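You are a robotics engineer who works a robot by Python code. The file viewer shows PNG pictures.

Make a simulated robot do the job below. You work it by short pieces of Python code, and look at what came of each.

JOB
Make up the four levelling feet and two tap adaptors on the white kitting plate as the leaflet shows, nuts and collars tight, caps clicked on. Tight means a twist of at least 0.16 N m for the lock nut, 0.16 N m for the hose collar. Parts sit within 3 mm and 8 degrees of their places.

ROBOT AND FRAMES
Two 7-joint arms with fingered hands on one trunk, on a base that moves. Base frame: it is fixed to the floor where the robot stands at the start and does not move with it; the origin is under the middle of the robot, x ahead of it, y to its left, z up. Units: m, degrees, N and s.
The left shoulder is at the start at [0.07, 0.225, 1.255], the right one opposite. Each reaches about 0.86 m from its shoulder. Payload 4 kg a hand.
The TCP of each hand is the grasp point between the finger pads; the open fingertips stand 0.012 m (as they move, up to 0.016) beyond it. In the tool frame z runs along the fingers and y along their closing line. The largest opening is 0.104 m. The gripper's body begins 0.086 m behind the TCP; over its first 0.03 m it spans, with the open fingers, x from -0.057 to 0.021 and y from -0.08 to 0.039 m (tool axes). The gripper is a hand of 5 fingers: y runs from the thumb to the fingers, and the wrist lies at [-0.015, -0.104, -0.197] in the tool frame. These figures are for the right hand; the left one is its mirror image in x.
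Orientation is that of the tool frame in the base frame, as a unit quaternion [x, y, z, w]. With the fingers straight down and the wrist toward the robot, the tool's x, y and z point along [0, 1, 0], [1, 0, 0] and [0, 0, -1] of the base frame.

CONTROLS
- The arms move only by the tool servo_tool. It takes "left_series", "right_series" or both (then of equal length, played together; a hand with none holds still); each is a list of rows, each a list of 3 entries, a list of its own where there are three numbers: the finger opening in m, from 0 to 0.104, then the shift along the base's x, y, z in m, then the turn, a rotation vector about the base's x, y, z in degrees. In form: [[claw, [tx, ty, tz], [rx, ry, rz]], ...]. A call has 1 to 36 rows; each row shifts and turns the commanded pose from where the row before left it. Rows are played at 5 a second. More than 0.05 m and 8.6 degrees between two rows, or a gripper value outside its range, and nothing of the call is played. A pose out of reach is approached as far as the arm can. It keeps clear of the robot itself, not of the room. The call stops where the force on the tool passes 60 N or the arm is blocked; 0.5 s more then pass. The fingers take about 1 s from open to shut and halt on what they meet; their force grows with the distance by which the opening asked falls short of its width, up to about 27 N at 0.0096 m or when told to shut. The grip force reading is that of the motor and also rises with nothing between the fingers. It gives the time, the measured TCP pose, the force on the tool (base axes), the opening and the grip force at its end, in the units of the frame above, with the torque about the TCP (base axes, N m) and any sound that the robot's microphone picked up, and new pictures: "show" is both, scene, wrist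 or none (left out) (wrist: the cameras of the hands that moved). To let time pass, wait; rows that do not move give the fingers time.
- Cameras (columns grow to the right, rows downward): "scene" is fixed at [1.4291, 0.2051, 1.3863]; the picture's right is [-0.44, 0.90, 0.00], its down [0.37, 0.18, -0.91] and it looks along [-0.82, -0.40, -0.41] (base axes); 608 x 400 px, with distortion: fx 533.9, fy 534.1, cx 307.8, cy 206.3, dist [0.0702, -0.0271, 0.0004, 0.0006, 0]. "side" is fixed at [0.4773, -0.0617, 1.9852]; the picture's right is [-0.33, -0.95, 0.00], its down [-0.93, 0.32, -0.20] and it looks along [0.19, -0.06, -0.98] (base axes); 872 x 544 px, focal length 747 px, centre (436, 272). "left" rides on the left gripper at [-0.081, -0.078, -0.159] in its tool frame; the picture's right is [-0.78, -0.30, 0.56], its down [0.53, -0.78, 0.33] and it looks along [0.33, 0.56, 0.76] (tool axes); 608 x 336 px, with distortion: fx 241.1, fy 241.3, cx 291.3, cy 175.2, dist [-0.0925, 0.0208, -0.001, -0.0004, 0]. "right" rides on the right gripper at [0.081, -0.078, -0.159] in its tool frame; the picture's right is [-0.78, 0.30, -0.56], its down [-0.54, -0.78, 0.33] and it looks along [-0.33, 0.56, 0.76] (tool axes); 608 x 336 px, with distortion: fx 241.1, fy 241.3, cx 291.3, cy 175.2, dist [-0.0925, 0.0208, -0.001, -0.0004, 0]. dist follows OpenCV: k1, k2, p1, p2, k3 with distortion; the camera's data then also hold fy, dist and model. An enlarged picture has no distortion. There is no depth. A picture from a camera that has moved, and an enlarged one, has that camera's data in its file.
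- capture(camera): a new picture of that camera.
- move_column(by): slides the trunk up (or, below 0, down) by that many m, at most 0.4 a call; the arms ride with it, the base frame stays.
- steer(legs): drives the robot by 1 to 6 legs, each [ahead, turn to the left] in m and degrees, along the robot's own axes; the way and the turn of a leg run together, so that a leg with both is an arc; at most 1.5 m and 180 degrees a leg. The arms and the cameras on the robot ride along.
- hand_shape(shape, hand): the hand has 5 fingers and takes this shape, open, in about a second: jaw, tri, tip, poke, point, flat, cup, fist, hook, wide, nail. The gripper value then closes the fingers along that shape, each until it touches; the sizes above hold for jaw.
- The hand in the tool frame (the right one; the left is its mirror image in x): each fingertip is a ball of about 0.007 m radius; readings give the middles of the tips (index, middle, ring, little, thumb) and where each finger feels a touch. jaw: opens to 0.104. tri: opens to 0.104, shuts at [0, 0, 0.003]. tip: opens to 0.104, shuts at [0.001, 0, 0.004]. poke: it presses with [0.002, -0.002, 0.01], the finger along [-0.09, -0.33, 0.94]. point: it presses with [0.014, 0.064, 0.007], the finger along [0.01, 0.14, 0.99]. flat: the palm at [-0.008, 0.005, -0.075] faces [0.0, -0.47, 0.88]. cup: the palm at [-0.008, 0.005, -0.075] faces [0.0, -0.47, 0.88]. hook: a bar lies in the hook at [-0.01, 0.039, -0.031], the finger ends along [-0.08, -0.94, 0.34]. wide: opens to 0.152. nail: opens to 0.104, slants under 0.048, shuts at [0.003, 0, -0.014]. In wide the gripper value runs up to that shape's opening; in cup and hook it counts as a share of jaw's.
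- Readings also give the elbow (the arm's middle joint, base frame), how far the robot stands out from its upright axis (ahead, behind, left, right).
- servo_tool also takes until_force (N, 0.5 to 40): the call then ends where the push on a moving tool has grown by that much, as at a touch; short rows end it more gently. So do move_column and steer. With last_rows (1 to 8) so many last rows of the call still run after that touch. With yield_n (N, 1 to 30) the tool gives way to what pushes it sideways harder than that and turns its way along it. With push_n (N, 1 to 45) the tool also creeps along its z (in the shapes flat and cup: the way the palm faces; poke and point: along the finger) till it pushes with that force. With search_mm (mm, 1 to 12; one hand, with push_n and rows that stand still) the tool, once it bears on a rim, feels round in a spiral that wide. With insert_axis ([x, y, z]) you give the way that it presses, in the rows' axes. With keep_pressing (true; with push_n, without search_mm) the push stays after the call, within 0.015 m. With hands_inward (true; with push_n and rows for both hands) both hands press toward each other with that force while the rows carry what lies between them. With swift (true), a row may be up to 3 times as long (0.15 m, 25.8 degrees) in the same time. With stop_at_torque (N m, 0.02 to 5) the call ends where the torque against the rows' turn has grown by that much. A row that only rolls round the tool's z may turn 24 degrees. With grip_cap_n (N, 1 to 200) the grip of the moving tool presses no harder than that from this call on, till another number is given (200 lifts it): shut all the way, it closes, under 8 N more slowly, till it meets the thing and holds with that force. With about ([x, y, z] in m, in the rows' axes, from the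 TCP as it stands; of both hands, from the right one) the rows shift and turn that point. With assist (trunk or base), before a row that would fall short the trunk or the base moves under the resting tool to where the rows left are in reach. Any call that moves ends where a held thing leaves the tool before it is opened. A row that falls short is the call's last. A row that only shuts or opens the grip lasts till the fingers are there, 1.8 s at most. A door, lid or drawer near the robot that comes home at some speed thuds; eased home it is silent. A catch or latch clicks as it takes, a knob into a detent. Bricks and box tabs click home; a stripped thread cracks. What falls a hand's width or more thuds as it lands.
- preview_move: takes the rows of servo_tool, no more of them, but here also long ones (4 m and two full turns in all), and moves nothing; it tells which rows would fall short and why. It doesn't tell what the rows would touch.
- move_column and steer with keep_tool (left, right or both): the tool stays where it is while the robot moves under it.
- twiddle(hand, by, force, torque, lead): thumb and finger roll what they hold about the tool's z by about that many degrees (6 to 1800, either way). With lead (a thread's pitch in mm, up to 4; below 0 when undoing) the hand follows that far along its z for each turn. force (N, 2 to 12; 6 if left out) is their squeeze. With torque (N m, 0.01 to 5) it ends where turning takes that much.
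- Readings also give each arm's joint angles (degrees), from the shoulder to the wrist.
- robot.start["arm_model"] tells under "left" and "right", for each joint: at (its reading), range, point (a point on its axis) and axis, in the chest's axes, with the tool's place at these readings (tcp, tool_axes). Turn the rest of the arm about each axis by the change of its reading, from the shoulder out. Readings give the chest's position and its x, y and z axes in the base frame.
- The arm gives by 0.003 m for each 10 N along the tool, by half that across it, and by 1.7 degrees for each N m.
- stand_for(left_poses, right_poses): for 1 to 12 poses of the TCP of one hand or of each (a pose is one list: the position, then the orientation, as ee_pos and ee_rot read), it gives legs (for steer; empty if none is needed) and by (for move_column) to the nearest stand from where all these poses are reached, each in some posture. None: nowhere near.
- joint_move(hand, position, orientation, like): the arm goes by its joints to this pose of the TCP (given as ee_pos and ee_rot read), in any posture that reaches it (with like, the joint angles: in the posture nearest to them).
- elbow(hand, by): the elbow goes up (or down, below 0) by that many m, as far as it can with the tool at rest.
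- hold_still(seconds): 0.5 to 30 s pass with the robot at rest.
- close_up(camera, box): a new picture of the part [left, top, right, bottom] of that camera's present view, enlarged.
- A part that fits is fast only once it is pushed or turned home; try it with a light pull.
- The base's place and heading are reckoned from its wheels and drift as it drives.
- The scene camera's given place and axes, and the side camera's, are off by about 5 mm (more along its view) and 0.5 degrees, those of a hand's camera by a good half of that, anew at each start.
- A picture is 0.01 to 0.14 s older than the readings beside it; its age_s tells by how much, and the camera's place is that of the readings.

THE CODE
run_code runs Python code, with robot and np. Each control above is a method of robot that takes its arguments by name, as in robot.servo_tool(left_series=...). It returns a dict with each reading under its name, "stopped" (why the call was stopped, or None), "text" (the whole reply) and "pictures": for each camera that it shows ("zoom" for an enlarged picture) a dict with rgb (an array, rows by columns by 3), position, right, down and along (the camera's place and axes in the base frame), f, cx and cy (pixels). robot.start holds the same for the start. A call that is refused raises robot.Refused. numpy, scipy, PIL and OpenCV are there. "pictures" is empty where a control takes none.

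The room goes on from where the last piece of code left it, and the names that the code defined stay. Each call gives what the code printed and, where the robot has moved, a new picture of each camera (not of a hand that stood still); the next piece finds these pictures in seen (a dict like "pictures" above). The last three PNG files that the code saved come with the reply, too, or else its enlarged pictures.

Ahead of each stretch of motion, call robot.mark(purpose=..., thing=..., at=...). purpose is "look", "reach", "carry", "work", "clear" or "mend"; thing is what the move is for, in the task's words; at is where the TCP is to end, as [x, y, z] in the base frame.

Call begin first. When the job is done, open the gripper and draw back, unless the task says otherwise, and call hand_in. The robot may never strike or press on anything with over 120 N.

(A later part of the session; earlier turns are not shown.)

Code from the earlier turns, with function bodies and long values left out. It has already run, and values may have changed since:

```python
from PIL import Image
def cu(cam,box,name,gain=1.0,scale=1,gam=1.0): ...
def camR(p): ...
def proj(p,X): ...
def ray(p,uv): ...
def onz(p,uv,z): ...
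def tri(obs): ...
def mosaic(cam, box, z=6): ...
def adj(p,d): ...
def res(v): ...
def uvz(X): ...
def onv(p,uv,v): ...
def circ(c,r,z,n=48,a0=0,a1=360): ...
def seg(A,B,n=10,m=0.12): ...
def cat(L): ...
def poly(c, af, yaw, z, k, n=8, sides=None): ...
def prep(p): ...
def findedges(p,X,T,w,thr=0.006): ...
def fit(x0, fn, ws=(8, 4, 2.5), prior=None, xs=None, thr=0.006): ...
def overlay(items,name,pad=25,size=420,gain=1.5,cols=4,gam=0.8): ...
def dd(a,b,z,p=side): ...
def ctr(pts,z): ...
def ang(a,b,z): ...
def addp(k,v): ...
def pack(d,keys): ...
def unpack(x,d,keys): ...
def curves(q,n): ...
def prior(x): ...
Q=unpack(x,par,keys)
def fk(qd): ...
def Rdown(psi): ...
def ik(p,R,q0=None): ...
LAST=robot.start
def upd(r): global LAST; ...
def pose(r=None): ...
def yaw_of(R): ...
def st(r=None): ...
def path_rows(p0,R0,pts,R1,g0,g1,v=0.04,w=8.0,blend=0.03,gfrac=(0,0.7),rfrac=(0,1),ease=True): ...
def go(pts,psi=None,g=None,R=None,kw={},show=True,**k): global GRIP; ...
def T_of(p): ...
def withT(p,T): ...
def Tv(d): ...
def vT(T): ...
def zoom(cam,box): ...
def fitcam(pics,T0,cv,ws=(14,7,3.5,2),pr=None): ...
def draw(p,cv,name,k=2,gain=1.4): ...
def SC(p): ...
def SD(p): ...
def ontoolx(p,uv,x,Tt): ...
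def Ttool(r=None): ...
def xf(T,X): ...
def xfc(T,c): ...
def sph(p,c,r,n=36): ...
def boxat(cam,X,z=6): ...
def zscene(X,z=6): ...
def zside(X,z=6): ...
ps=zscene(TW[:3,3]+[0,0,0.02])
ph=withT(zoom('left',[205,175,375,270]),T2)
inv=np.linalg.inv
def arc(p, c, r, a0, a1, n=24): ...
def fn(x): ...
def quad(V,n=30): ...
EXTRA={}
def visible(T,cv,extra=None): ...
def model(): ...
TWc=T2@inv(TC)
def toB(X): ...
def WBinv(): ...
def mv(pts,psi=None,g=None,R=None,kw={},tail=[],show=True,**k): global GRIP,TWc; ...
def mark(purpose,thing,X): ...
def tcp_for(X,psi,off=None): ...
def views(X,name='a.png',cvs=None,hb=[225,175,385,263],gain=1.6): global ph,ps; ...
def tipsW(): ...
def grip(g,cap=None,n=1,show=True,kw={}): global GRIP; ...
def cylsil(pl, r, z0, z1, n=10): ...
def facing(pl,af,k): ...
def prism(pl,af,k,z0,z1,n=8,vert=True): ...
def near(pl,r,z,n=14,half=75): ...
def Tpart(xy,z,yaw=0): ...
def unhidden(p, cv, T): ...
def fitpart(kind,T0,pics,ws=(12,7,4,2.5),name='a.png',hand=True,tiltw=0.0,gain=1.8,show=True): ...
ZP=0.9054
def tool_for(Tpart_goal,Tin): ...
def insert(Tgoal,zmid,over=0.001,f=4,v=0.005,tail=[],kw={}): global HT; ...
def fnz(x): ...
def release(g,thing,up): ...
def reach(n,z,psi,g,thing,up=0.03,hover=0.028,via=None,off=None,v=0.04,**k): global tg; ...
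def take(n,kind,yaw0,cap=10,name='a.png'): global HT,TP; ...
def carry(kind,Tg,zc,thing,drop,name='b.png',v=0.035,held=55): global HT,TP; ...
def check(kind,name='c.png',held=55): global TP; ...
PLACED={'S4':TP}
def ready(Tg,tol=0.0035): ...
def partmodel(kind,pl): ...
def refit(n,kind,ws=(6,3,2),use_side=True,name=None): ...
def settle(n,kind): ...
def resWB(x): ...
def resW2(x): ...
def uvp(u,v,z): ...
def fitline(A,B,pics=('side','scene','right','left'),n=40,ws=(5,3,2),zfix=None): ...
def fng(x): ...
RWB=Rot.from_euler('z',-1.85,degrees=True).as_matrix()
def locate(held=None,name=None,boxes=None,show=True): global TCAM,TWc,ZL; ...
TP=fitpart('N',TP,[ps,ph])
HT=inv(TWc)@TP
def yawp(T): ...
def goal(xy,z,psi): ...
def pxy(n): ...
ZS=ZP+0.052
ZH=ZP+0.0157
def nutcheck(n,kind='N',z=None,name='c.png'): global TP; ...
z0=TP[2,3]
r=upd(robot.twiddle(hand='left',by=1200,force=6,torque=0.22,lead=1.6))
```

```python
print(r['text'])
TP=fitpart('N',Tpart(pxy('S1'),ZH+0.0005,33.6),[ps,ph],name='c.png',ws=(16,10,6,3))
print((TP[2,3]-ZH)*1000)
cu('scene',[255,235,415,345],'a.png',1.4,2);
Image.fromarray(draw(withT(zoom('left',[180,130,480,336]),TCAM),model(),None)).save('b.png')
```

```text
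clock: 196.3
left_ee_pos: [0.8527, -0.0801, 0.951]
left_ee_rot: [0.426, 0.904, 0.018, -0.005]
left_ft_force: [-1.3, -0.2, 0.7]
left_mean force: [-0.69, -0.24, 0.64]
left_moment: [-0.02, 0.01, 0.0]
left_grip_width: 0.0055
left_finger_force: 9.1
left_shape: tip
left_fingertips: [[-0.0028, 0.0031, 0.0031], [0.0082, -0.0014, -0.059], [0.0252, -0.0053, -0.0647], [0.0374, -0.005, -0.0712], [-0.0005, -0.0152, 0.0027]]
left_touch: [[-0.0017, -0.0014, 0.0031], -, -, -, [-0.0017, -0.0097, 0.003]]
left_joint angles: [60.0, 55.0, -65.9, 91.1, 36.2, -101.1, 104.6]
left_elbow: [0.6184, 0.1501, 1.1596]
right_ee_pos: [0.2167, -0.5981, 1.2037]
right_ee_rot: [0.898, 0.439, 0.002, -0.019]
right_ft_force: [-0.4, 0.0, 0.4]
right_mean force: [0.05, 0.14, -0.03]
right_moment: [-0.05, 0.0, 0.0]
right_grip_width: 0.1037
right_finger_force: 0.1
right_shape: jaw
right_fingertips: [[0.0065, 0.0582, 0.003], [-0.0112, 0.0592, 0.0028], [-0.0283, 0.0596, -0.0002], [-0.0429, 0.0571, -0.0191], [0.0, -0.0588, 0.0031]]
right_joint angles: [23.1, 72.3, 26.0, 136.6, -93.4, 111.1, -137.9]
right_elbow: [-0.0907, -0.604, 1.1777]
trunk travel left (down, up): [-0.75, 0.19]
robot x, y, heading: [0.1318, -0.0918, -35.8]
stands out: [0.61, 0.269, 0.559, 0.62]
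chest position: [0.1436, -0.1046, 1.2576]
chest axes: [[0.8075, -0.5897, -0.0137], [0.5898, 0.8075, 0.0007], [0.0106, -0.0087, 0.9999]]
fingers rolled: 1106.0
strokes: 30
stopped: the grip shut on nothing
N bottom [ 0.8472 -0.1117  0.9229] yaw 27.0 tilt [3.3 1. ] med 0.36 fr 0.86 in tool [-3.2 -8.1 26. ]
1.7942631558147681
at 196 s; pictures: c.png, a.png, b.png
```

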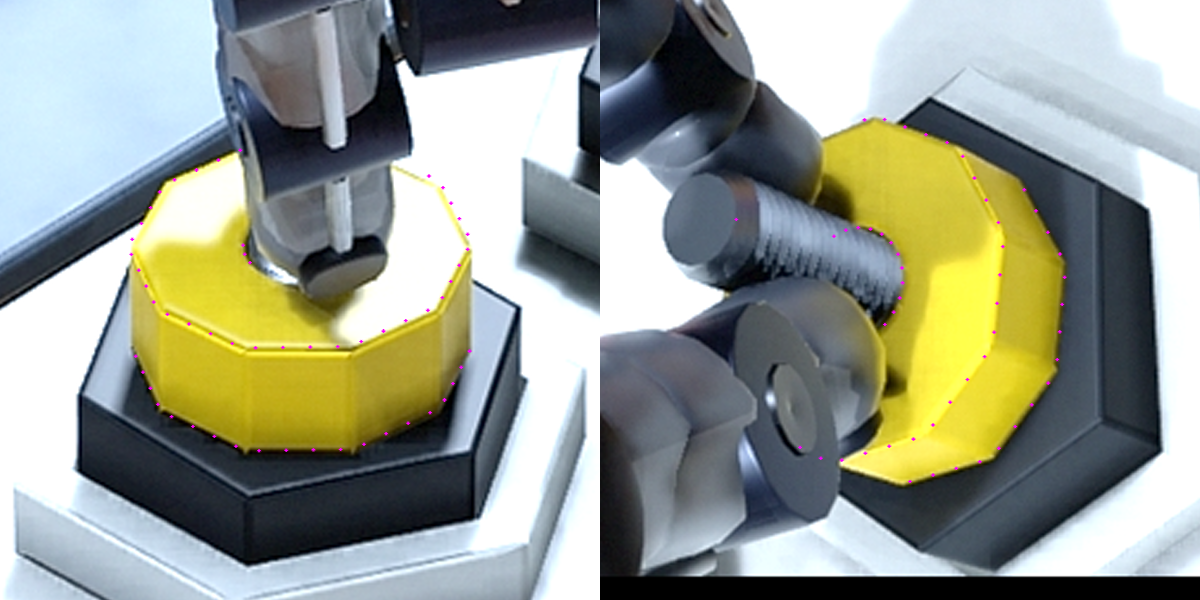

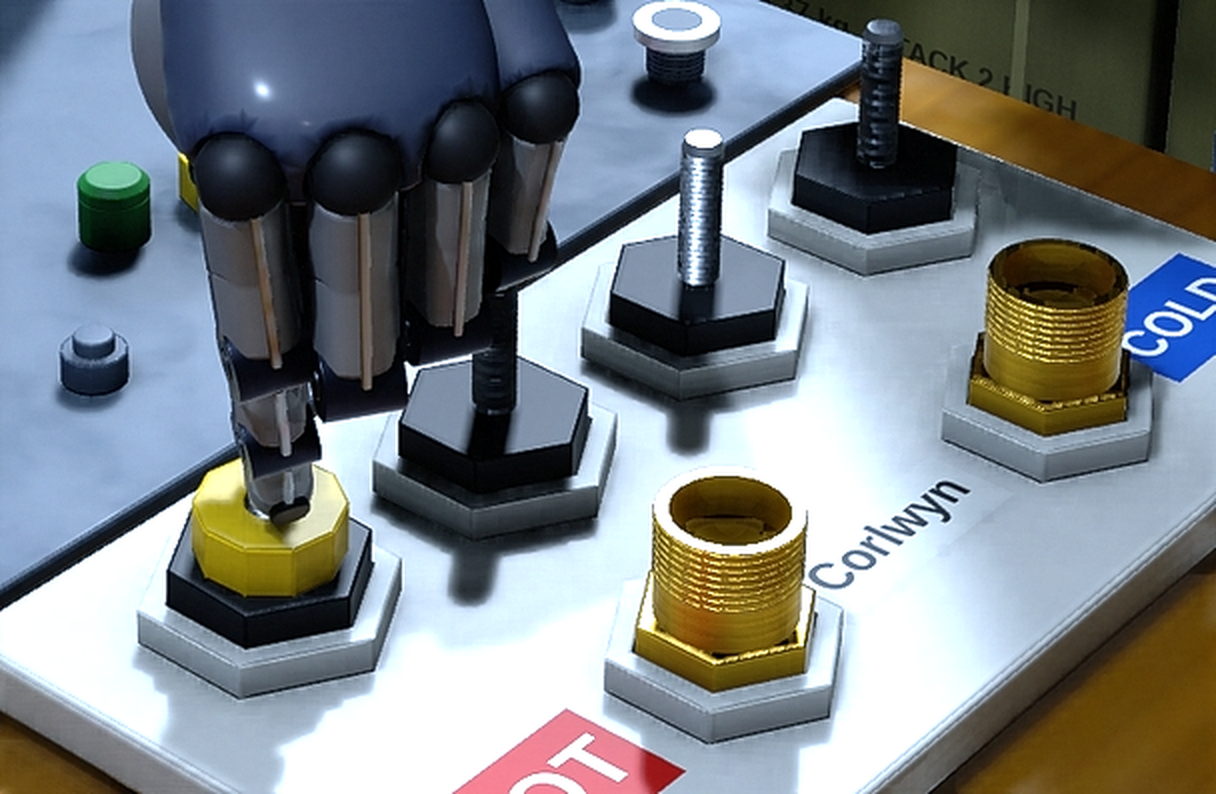

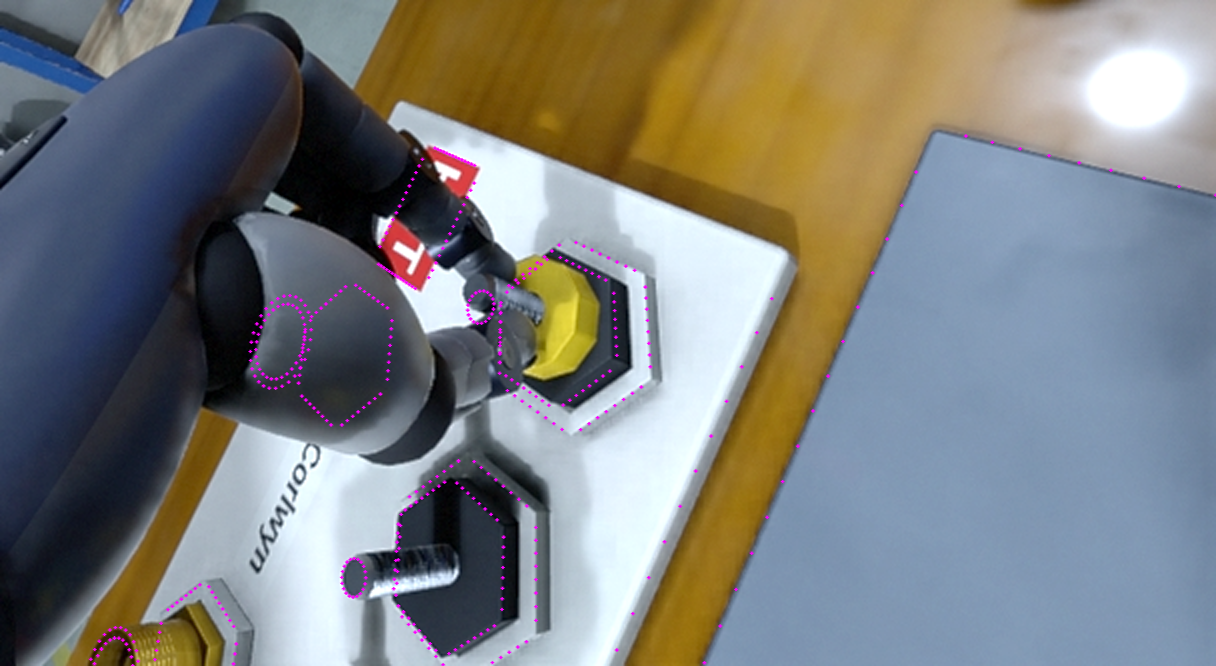

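```python
GRIP=0.0
mark('mend','lock nut',TWc[:3,3])
grip(0.046)
locate(held=40); views(np.r_[pxy('S1'),0.93],name=None)
TP=fitpart('N',Tpart(pxy('S1'),ZH+0.0005,27),[ps,ph],name='c.png',ws=(12,8,5,3)); print((TP[2,3]-ZH)*1000)
```

```text
t 198.1 pos [ 0.8531 -0.0798  0.9506] yaw 39.52 z [ 0.0063  0.0368 -0.9993] F [-0.4, -1.2, -0.5] M [0.02, 0.01, -0.03] w 0.0464 gf 0.0 stop None
    ["left joints allow a turn about the tool's z of: [180.0, -90.0]"]
   tips [[0.0001, 0.0303, 0.0035], [0.0001, -0.0303, 0.003]]
loc n=185 med 0.18 fr 0.89 tool [ 0.8519 -0.1051  0.9491] yaw 37.65 [ 0.0084  0.0375 -0.9993] vs reading [ 0.1 -0.4  0. ] [ 0.    0.06 -0.04] vs commanded [ 0.5  0.1 -0.1]
N bottom [ 0.8468 -0.1123  0.9216] yaw 27.1 tilt [-0.7 -0.5] med 0.58 fr 0.80 in tool [-3.2 -9.3 27.1]
0.5194433723659797
at 198 s; pictures: scene, left, side, c.png
```

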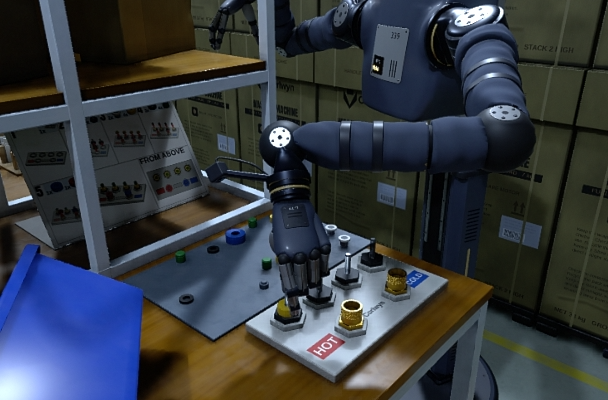

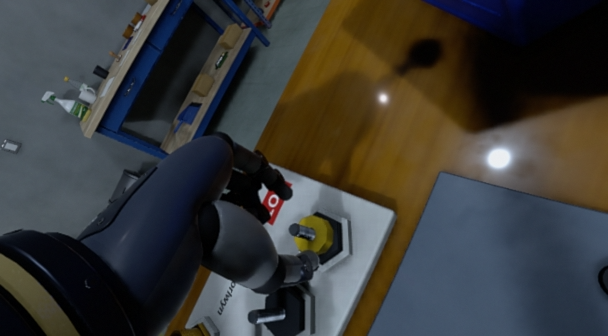

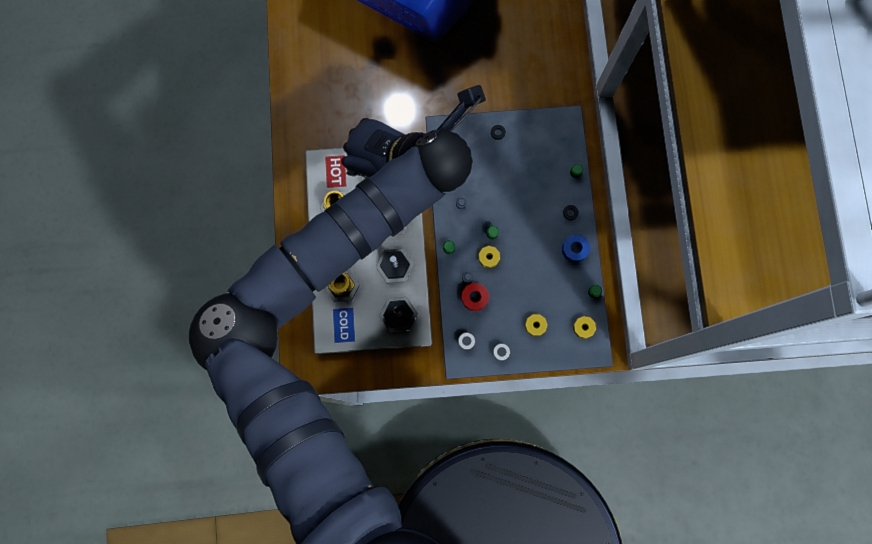

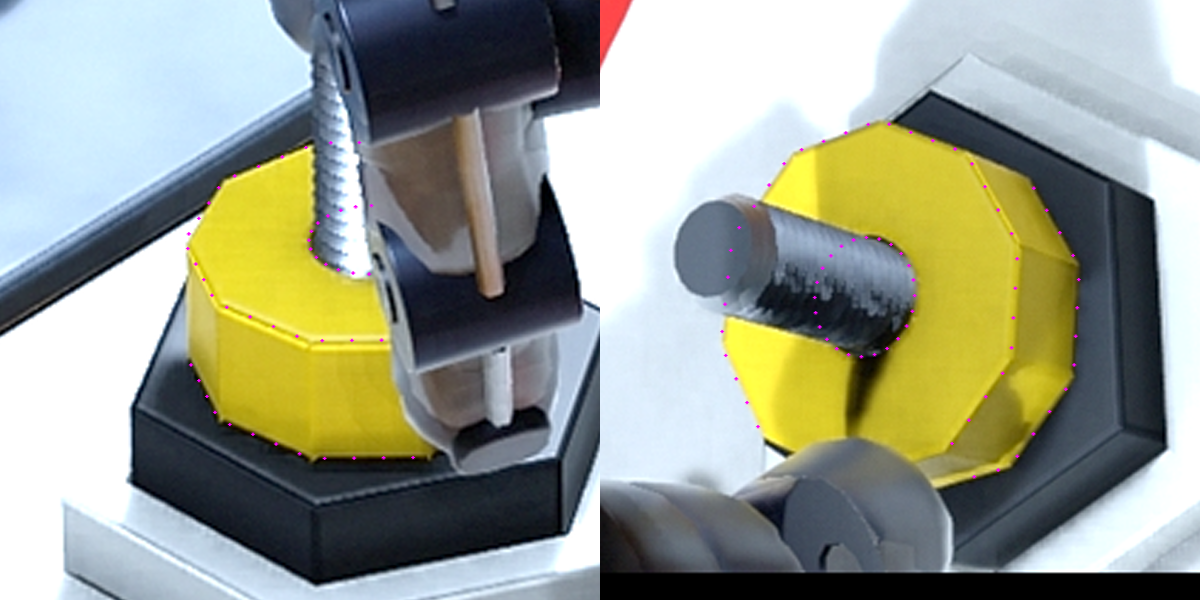

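```python
psi=yawp(TP)-36
tg=tcp_for(np.r_[TP[:2,3],TP[2,3]+0.0088],psi)
mark('reach','lock nut',tg)
mv([tg+[0,0,0.012],tg],psi=psi,v=0.008,w=8,blend=0.004,rfrac=(0,0.7))
locate(held=40); print('nut in tool',xf(inv(TWc),TP[:3,3])*1000)
views(np.r_[pxy('S1'),0.935],name='a.png')
```

```text
rows 10 t 200.2 pos [ 0.8487 -0.0869  0.9364] yaw -7.06 z [-0.0032 -0.0055 -1.    ] F [-0.8, -0.2, -0.6] M [0.01, 0.0, 0.01] w 0.0464 gf 0.1 stop None
    ["left joints allow a turn about the tool's z of: [140.0, -140.0]"]
loc n=307 med 0.19 fr 0.93 tool [ 0.8476 -0.1115  0.9339] yaw -9.06 [-0.001  -0.0058 -1.    ] vs reading [0.2 0.2 0.7] [-0.    0.01  0.05] vs commanded [0.  0.5 0. ]
nut in tool [-0.8775 -0.6337 12.3192]
at 200 s; pictures: scene, left, side, a.png
```

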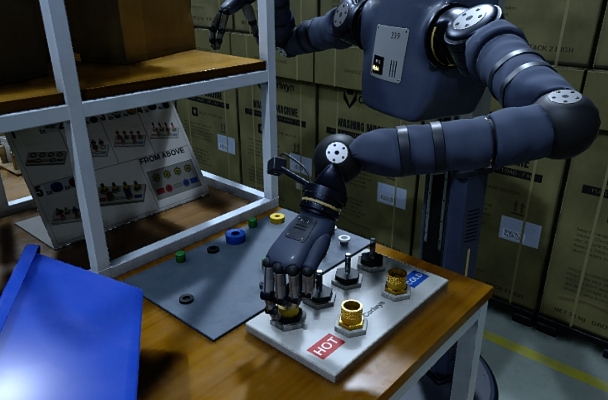

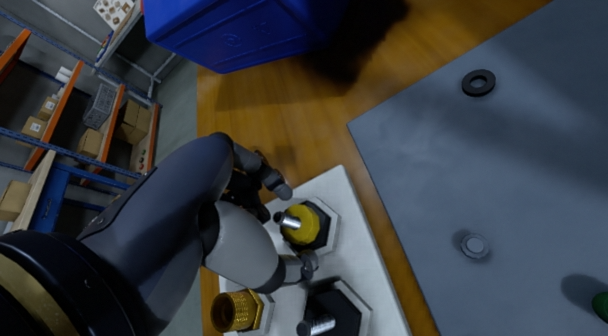

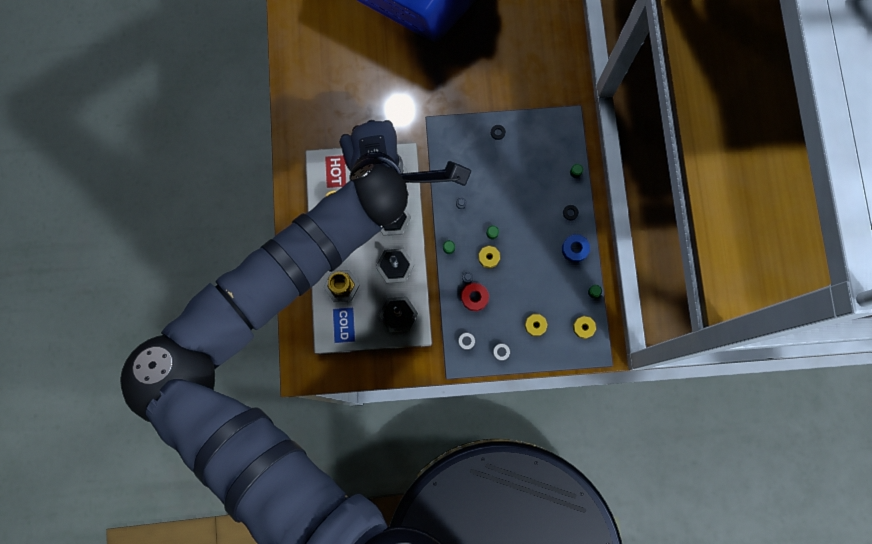

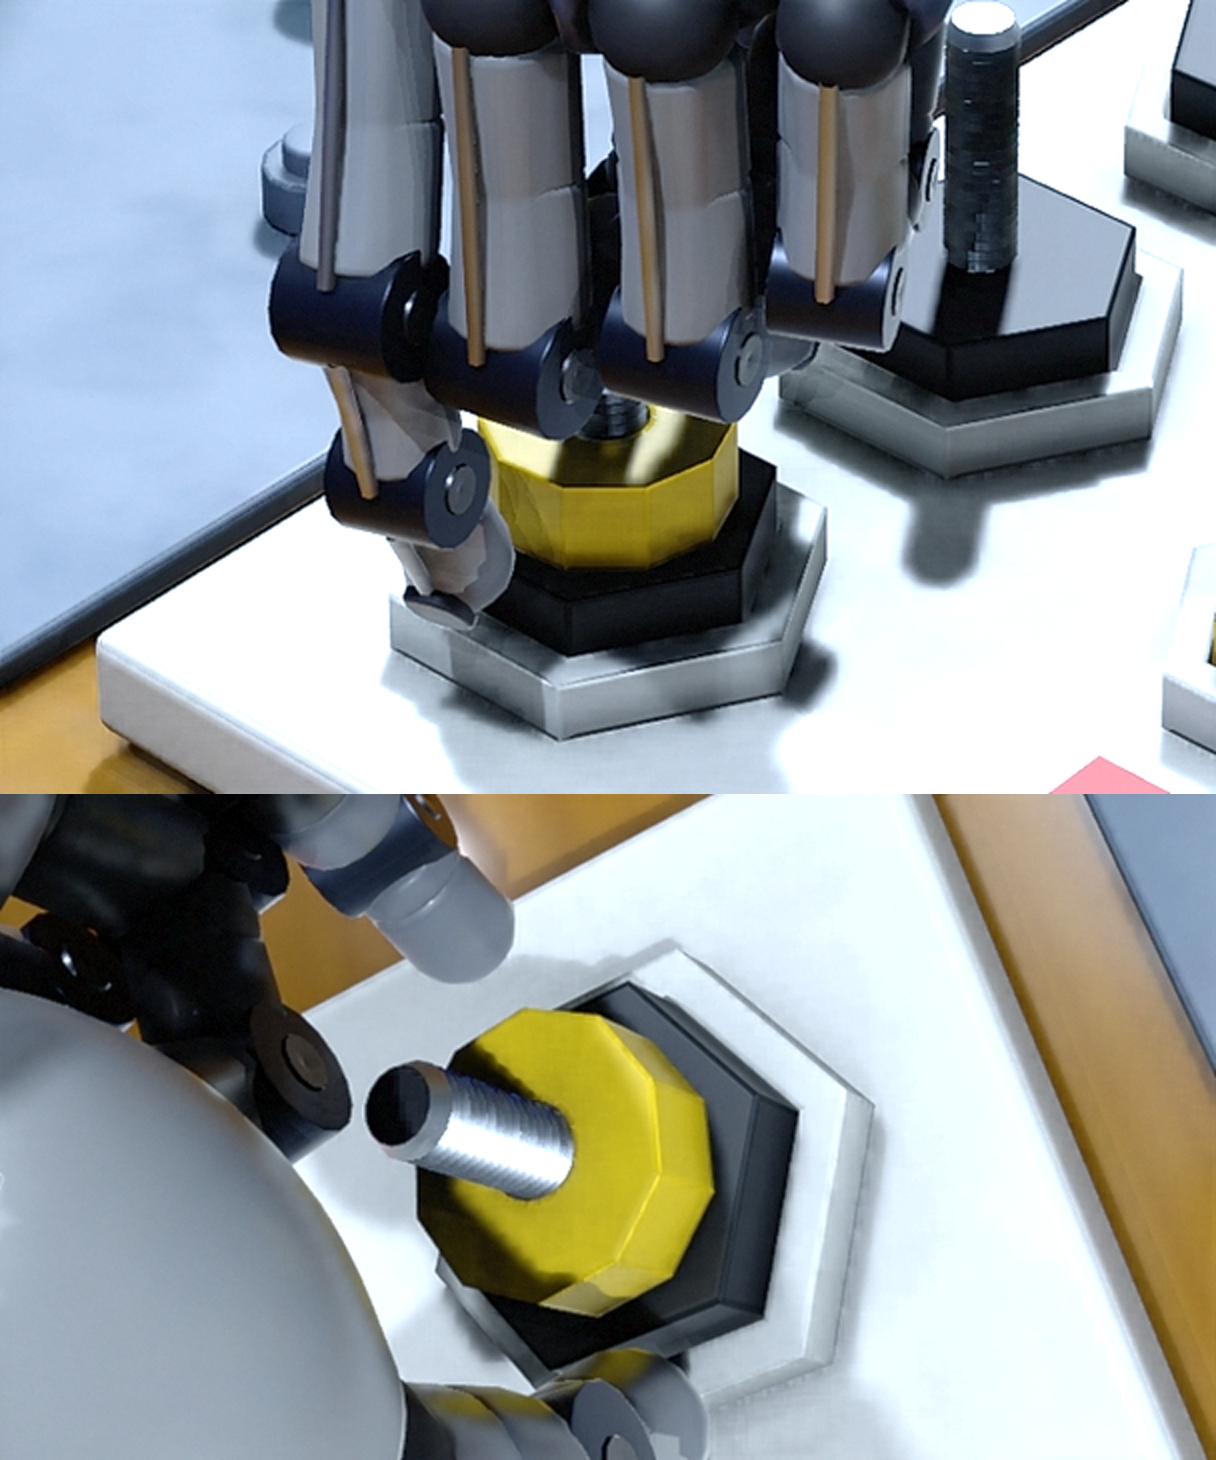

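```python
def turn(deg,step,tq,axis_xy,lead=0.0,show=True,kw={}):
    global TWc
    n=int(np.ceil(deg/step)); b=Ttool(); ab=RWB.T@np.r_[np.array(axis_xy)-TWc[:2,3],0]
    rows=[[GRIP,[0,0,-lead*0.001*deg/n/360],[0,0,-deg/n]]]*n
    r=upd(robot.servo_tool(left_series=rows,about=[float(a) for a in ab],stop_at_torque=tq,**kw))
    TWc=TWc@inv(b)@Ttool()
    if show: st(); print('   turned %.1f'%((yaw_of(b[:3,:3])-yaw_of(Ttool()[:3,:3]))%360),np.array(r['left_fingertips'])[[0,4]].tolist(),r.get('left_touch'))
    return r
mark('work','lock nut',TWc[:3,3])
grip(0.0,cap=14)
turn(90,3,0.22,TP[:2,3],lead=1.0)
locate(held=40); views(np.r_[pxy('S1'),0.935],name='a.png')
```

```text
t 201.9 pos [ 0.8482 -0.0871  0.9361] yaw -7.06 z [-0.0017 -0.0041 -1.    ] F [-0.3, 0.5, -0.1] M [0.01, -0.07, 0.0] w 0.0255 gf 14.0 stop None
    ["left joints allow a turn about the tool's z of: [140.0, -140.0]"]
   tips [[-0.0007, 0.0182, 0.0033], [0.0, -0.0214, 0.0028]]
t 204.5 pos [ 0.8486 -0.0869  0.9363] yaw -28.25 z [-0.0055  0.0014 -1.    ] F [-0.4, 2.3, 1.1] M [0.0, 0.0, 0.25] w 0.0236 gf 13.8 stop stopped in row 8 (left hand): the torque grew by the amount asked; the commanded pose is now the measured one
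    ["left joints allow a turn about the tool's z of: [110.0, -160.0]", 'stopped in row 8 (left hand): the torque grew by the amount asked; the commanded pose is now the measured one']
   turned 21.2 [[-0.001, 0.0179, 0.0048], [-0.0041, -0.0217, 0.0032]] [[-0.0008, 0.0139, 0.0043], None, None, None, [-0.0026, -0.016, 0.0029]]
loc n=357 med 0.18 fr 0.90 tool [ 0.8475 -0.1116  0.9338] yaw -30.16 [-0.0049  0.0003 -1.    ] vs reading [0.4 0.4 0.1] [-0.06  0.01 -0.  ] vs commanded [-0.5 -0.3 -0.3]
at 205 s; pictures: scene, left, side, a.png
```

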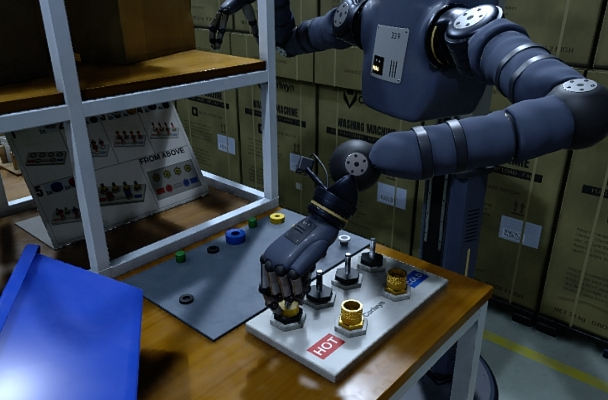

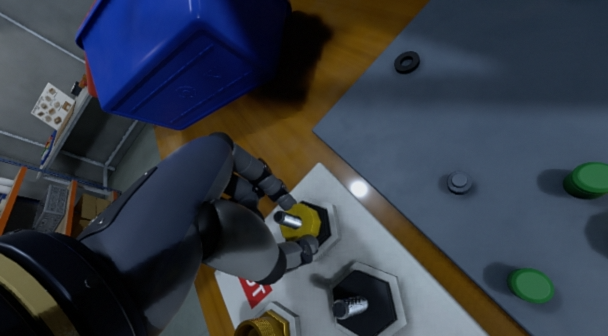

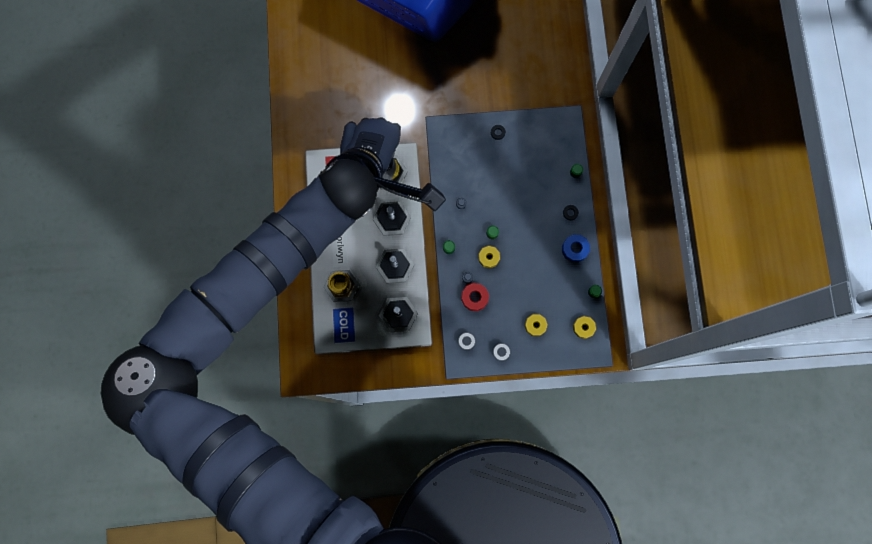

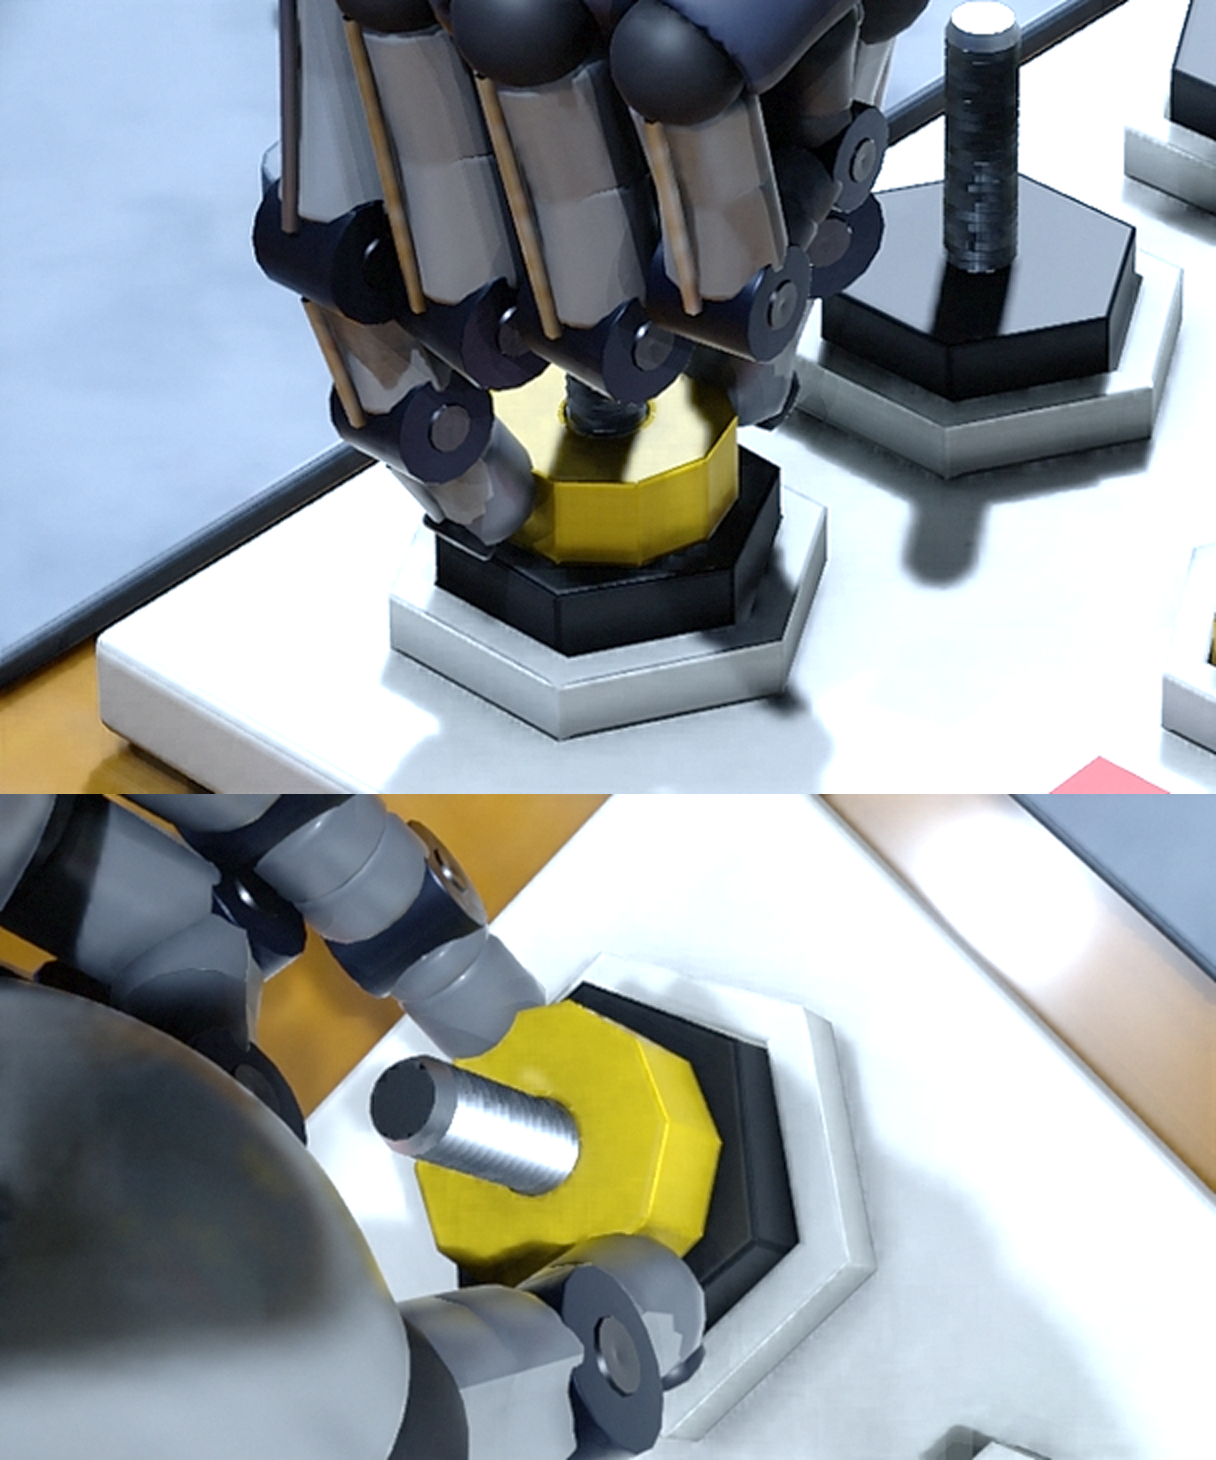

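```python
def nut_on(nn,sock,psi_n,psi_s=-50,up=0.045):
    global psi
    psi=psi_n
    reach(nn,0.9021,psi,0.046,'lock nut',up=up,hover=0.022,via=0.975)
    take(nn,'N',Q['y'+nn][0],cap=7.5,name='a.png')
    assert 6<LAST['left_finger_force']<9 and LAST['left_grip_width']>0.02
    carry('N',goal(pxy(sock),ZS+0.005,psi_s),0.968,'lock nut',0.035,held=40)
    assert ready(Tpart(pxy(sock),0,0))
    insert(Tpart(pxy(sock),ZH+0.002,yawp(TP)),ZS+0.002,over=0,f=3,v=0.004)
    check('N',held=40); print(pxy(sock),'bottom above hex',(TP[2,3]-ZH)*1000)
PLACED['N_S1']=TP
release(0.044,'lock nut',0.045); EXTRA.pop('S1')
nut_on('N2','S2',Q['yN2'][0]-72+36*0)
```

```text
rows 9 t 208.5 pos [ 0.679  -0.1945  0.9302] yaw -67.85 z [-0.0035 -0.0027 -1.    ] F [-0.4, -1.0, 0.2] M [-0.02, -0.01, 0.05] w 0.044 gf 0.2 stop None
    ["left joints allow a turn about the tool's z of: [190.0, -140.0]"]
loc n=648 med 0.15 fr 0.98 tool [ 0.675  -0.2136  0.9283] yaw -69.81 [-0.0068 -0.0018 -1.    ] vs reading [ 0.3 -0.1  0.6] [ 0.01 -0.03  0.02] vs commanded [-1.1 -0.6  0.7]
t 211.6 pos [ 0.6814 -0.1928  0.9062] yaw -67.99 z [ 0.0012  0.0043 -1.    ] F [-0.4, -0.2, -0.2] M [0.0, 0.01, -0.01] w 0.026 gf 7.3 stop None
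    ["left joints allow a turn about the tool's z of: [190.0, -150.0]"]
   tips [[-0.0002, 0.0187, 0.0041], [-0.0007, -0.0219, 0.0019]]
loc n=559 med 0.16 fr 0.98 tool [ 0.6771 -0.2127  0.9052] yaw -69.81 [ 0.0002  0.0025 -1.    ] vs reading [-0.5  0.4 -0.2] [-0.08  0.08 -0.05] vs commanded [ 1.1  0.3 -0.4]
N bottom [ 0.6746 -0.2124  0.8939] yaw 5.5 tilt [0.  0.1] med 0.27 fr 0.88 in tool [-2.3 -1.1 11.3]
rows 8 t 214.2 pos [ 0.7802 -0.0722  0.9742] yaw -48.06 z [ 0.0042  0.0059 -1.    ] F [0.6, -1.0, 0.1] M [0.0, 0.02, -0.01] w 0.0255 gf 7.6 stop None
    ["left joints allow a turn about the tool's z of: [180.0, -150.0]"]
loc n=719 med 0.20 fr 0.94 tool [ 0.7788 -0.0941  0.9731] yaw -49.91 [ 0.0015  0.0053 -1.    ] vs reading [ 0.1 -1.1 -0.1] [ 0.02 -0.1  -0.02] vs commanded [-0.2 -0.  -0.6]
N bottom [ 0.7764 -0.0944  0.9616] yaw 24.3 tilt [0.1 0.2] med 0.35 fr 0.90 in tool [-2.2 -1.3 11.5]
   off mm [-0.2  0.3 -0.8]
rows 10 t 217.0 pos [ 0.7783 -0.0725  0.9402] yaw -48.06 z [ 0.0042  0.0059 -1.    ] F [-0.1, 0.0, 0.3] M [0.0, 0.02, 0.04] w 0.027 gf 7.6 stop stopped in row 10 (left hand): the force on the tool changed by as much as was asked; the commanded pose now lies on the row's line, as far along as the tool got
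    ["left joints allow a turn about the tool's z of: [180.0, -150.0]", "stopped in row 10 (left hand): the force on the tool changed by as much as was asked; the commanded pose now lies on the row's line, as far along as the tool got"]
loc n=542 med 0.21 fr 0.95 tool [ 0.7783 -0.0946  0.9385] yaw -49.92 [ 0.0024  0.0049 -1.    ] vs reading [ 0.6 -0.4  0.3] [ 0.06 -0.02 -0.02] vs commanded [ 1.4 -0.3 -0.6]
N bottom [ 0.7758 -0.095   0.9273] yaw 25.2 tilt [0.5 0. ] med 0.36 fr 0.82 in tool [-2.2 -1.3 11.2]
[ 0.7766 -0.0947] bottom above hex 6.161253721015281
at 217 s; pictures: scene, left, side, a.png, b.png, c.png
```

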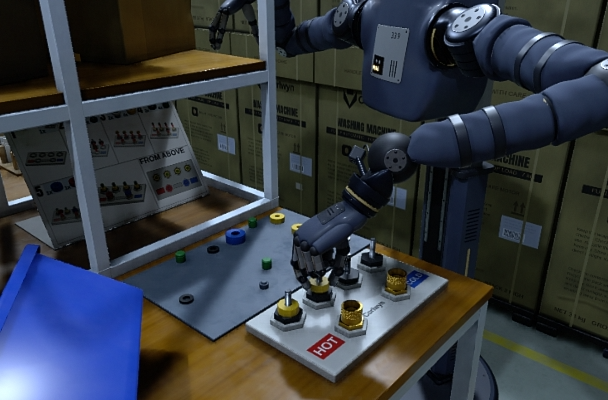

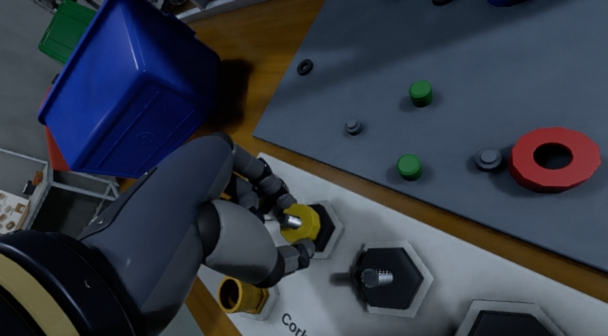

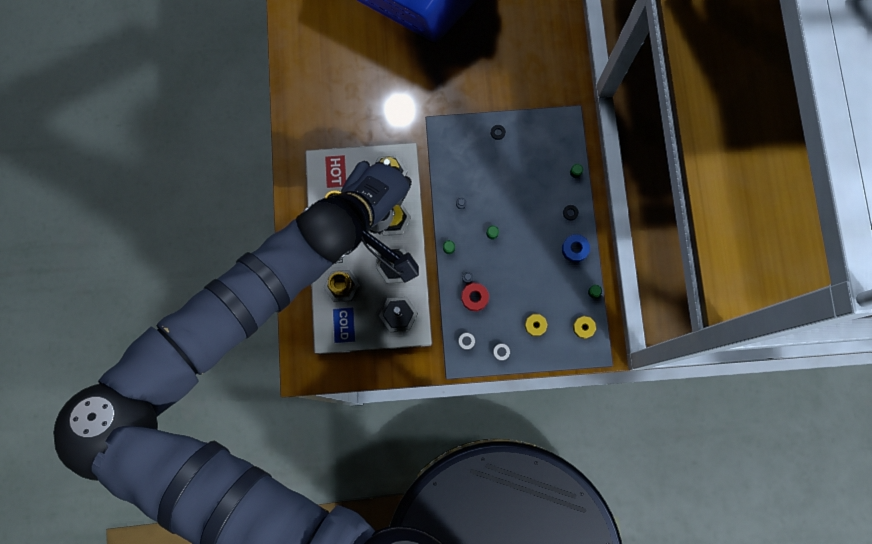

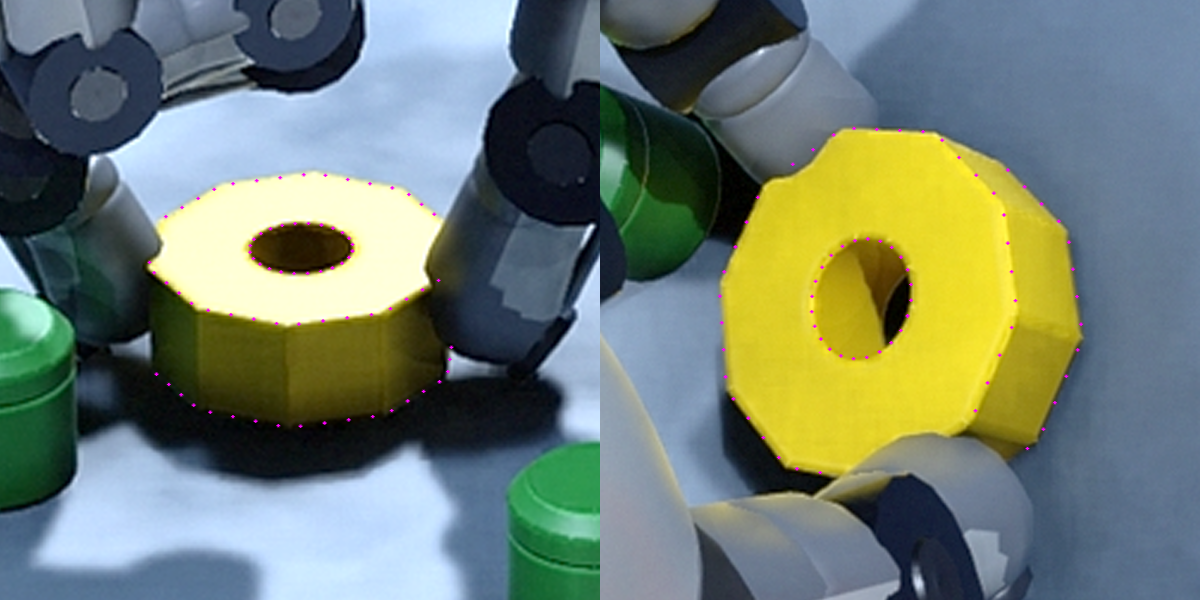

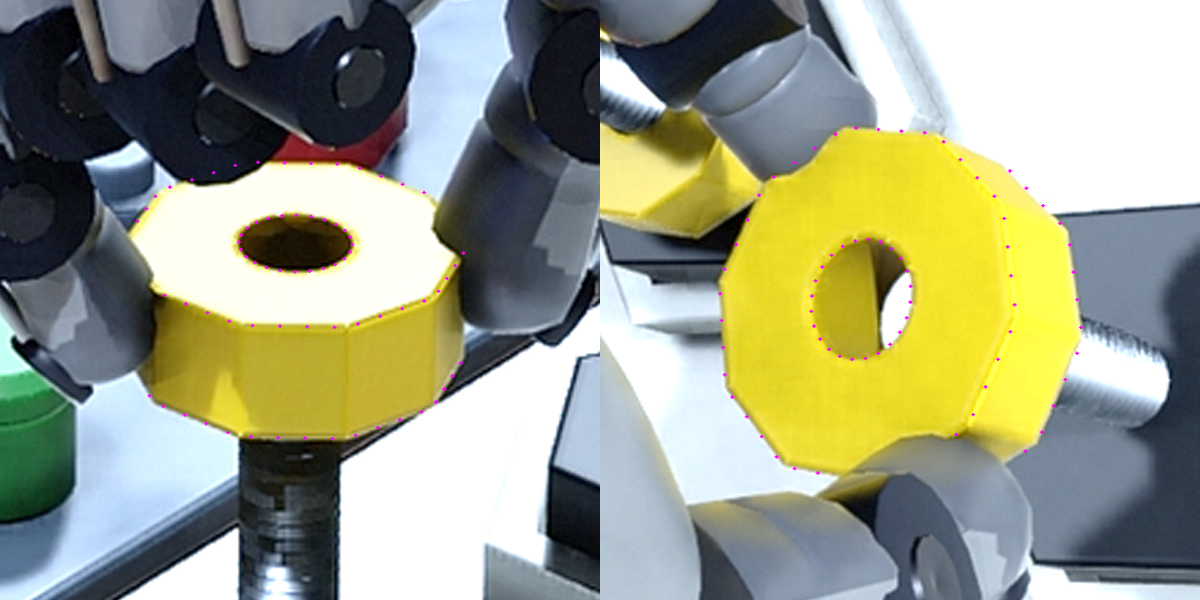

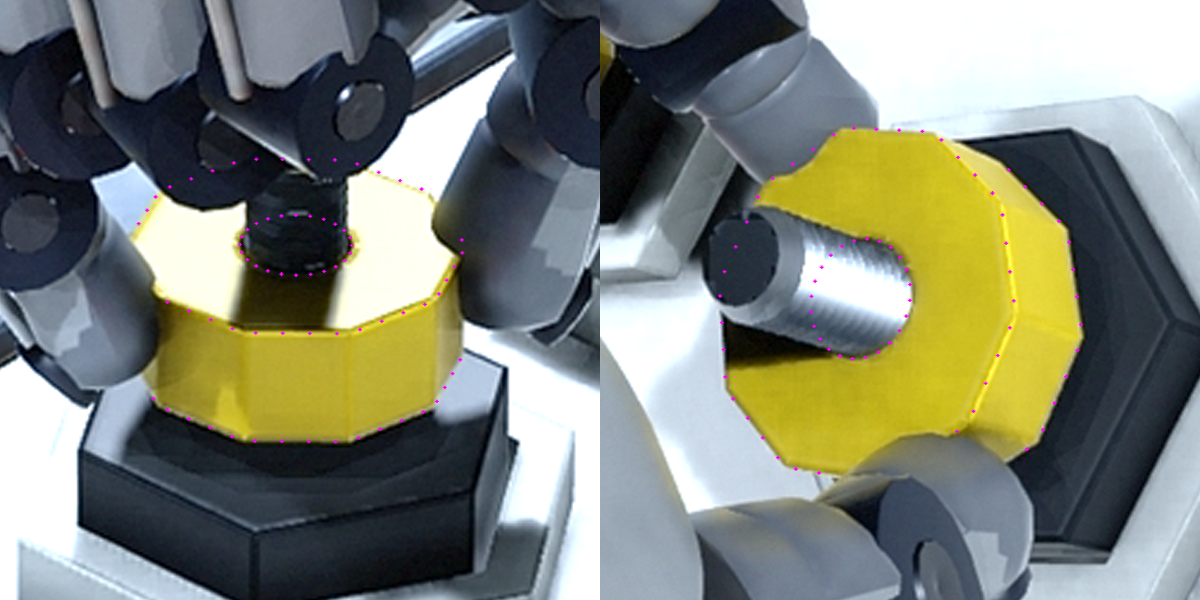

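```python
p=zscene(np.r_[pxy('S1'),0.93]); Image.fromarray(draw(p,None,None,k=3,gain=1.8)[250:950,500:1350]).save('a.png')
mark('work','lock nut',TWc[:3,3]-[0,0,0.005])
z0=TP[2,3]
r=upd(robot.twiddle(hand='left',by=960,force=6,lead=1.5)); st()
nutcheck('S2'); print('sank mm',(z0-TP[2,3])*1000,'left',(TP[2,3]-ZH)*1000)
```

```text
t 270.6 pos [ 0.7802 -0.0711  0.936 ] yaw -48.06 z [ 0.0035  0.0077 -1.    ] F [0.1, -0.2, 0.7] M [0.0, 0.01, 0.04] w 0.0351 gf 0.0 stop None
    ['fingers rolled: 959.0', 'strokes: 27']
loc n=528 med 0.21 fr 0.94 tool [ 0.7792 -0.0946  0.9345] yaw -49.90 [ 0.0022  0.0054 -1.    ] vs reading [-0.5  0.4 -0.5] [-0.07 -0.08 -0.02] vs commanded [ 0.8  0.1 -4. ]
N bottom [ 0.7766 -0.0944  0.9227] yaw 20.2 tilt [-0.2  0.1] med 0.48 fr 0.78 in tool [-1.9 -1.8 11.7]
sank mm 4.525137409266522 left 1.6361163117487587
at 271 s; pictures: scene, left, side, a.png, c.png
```

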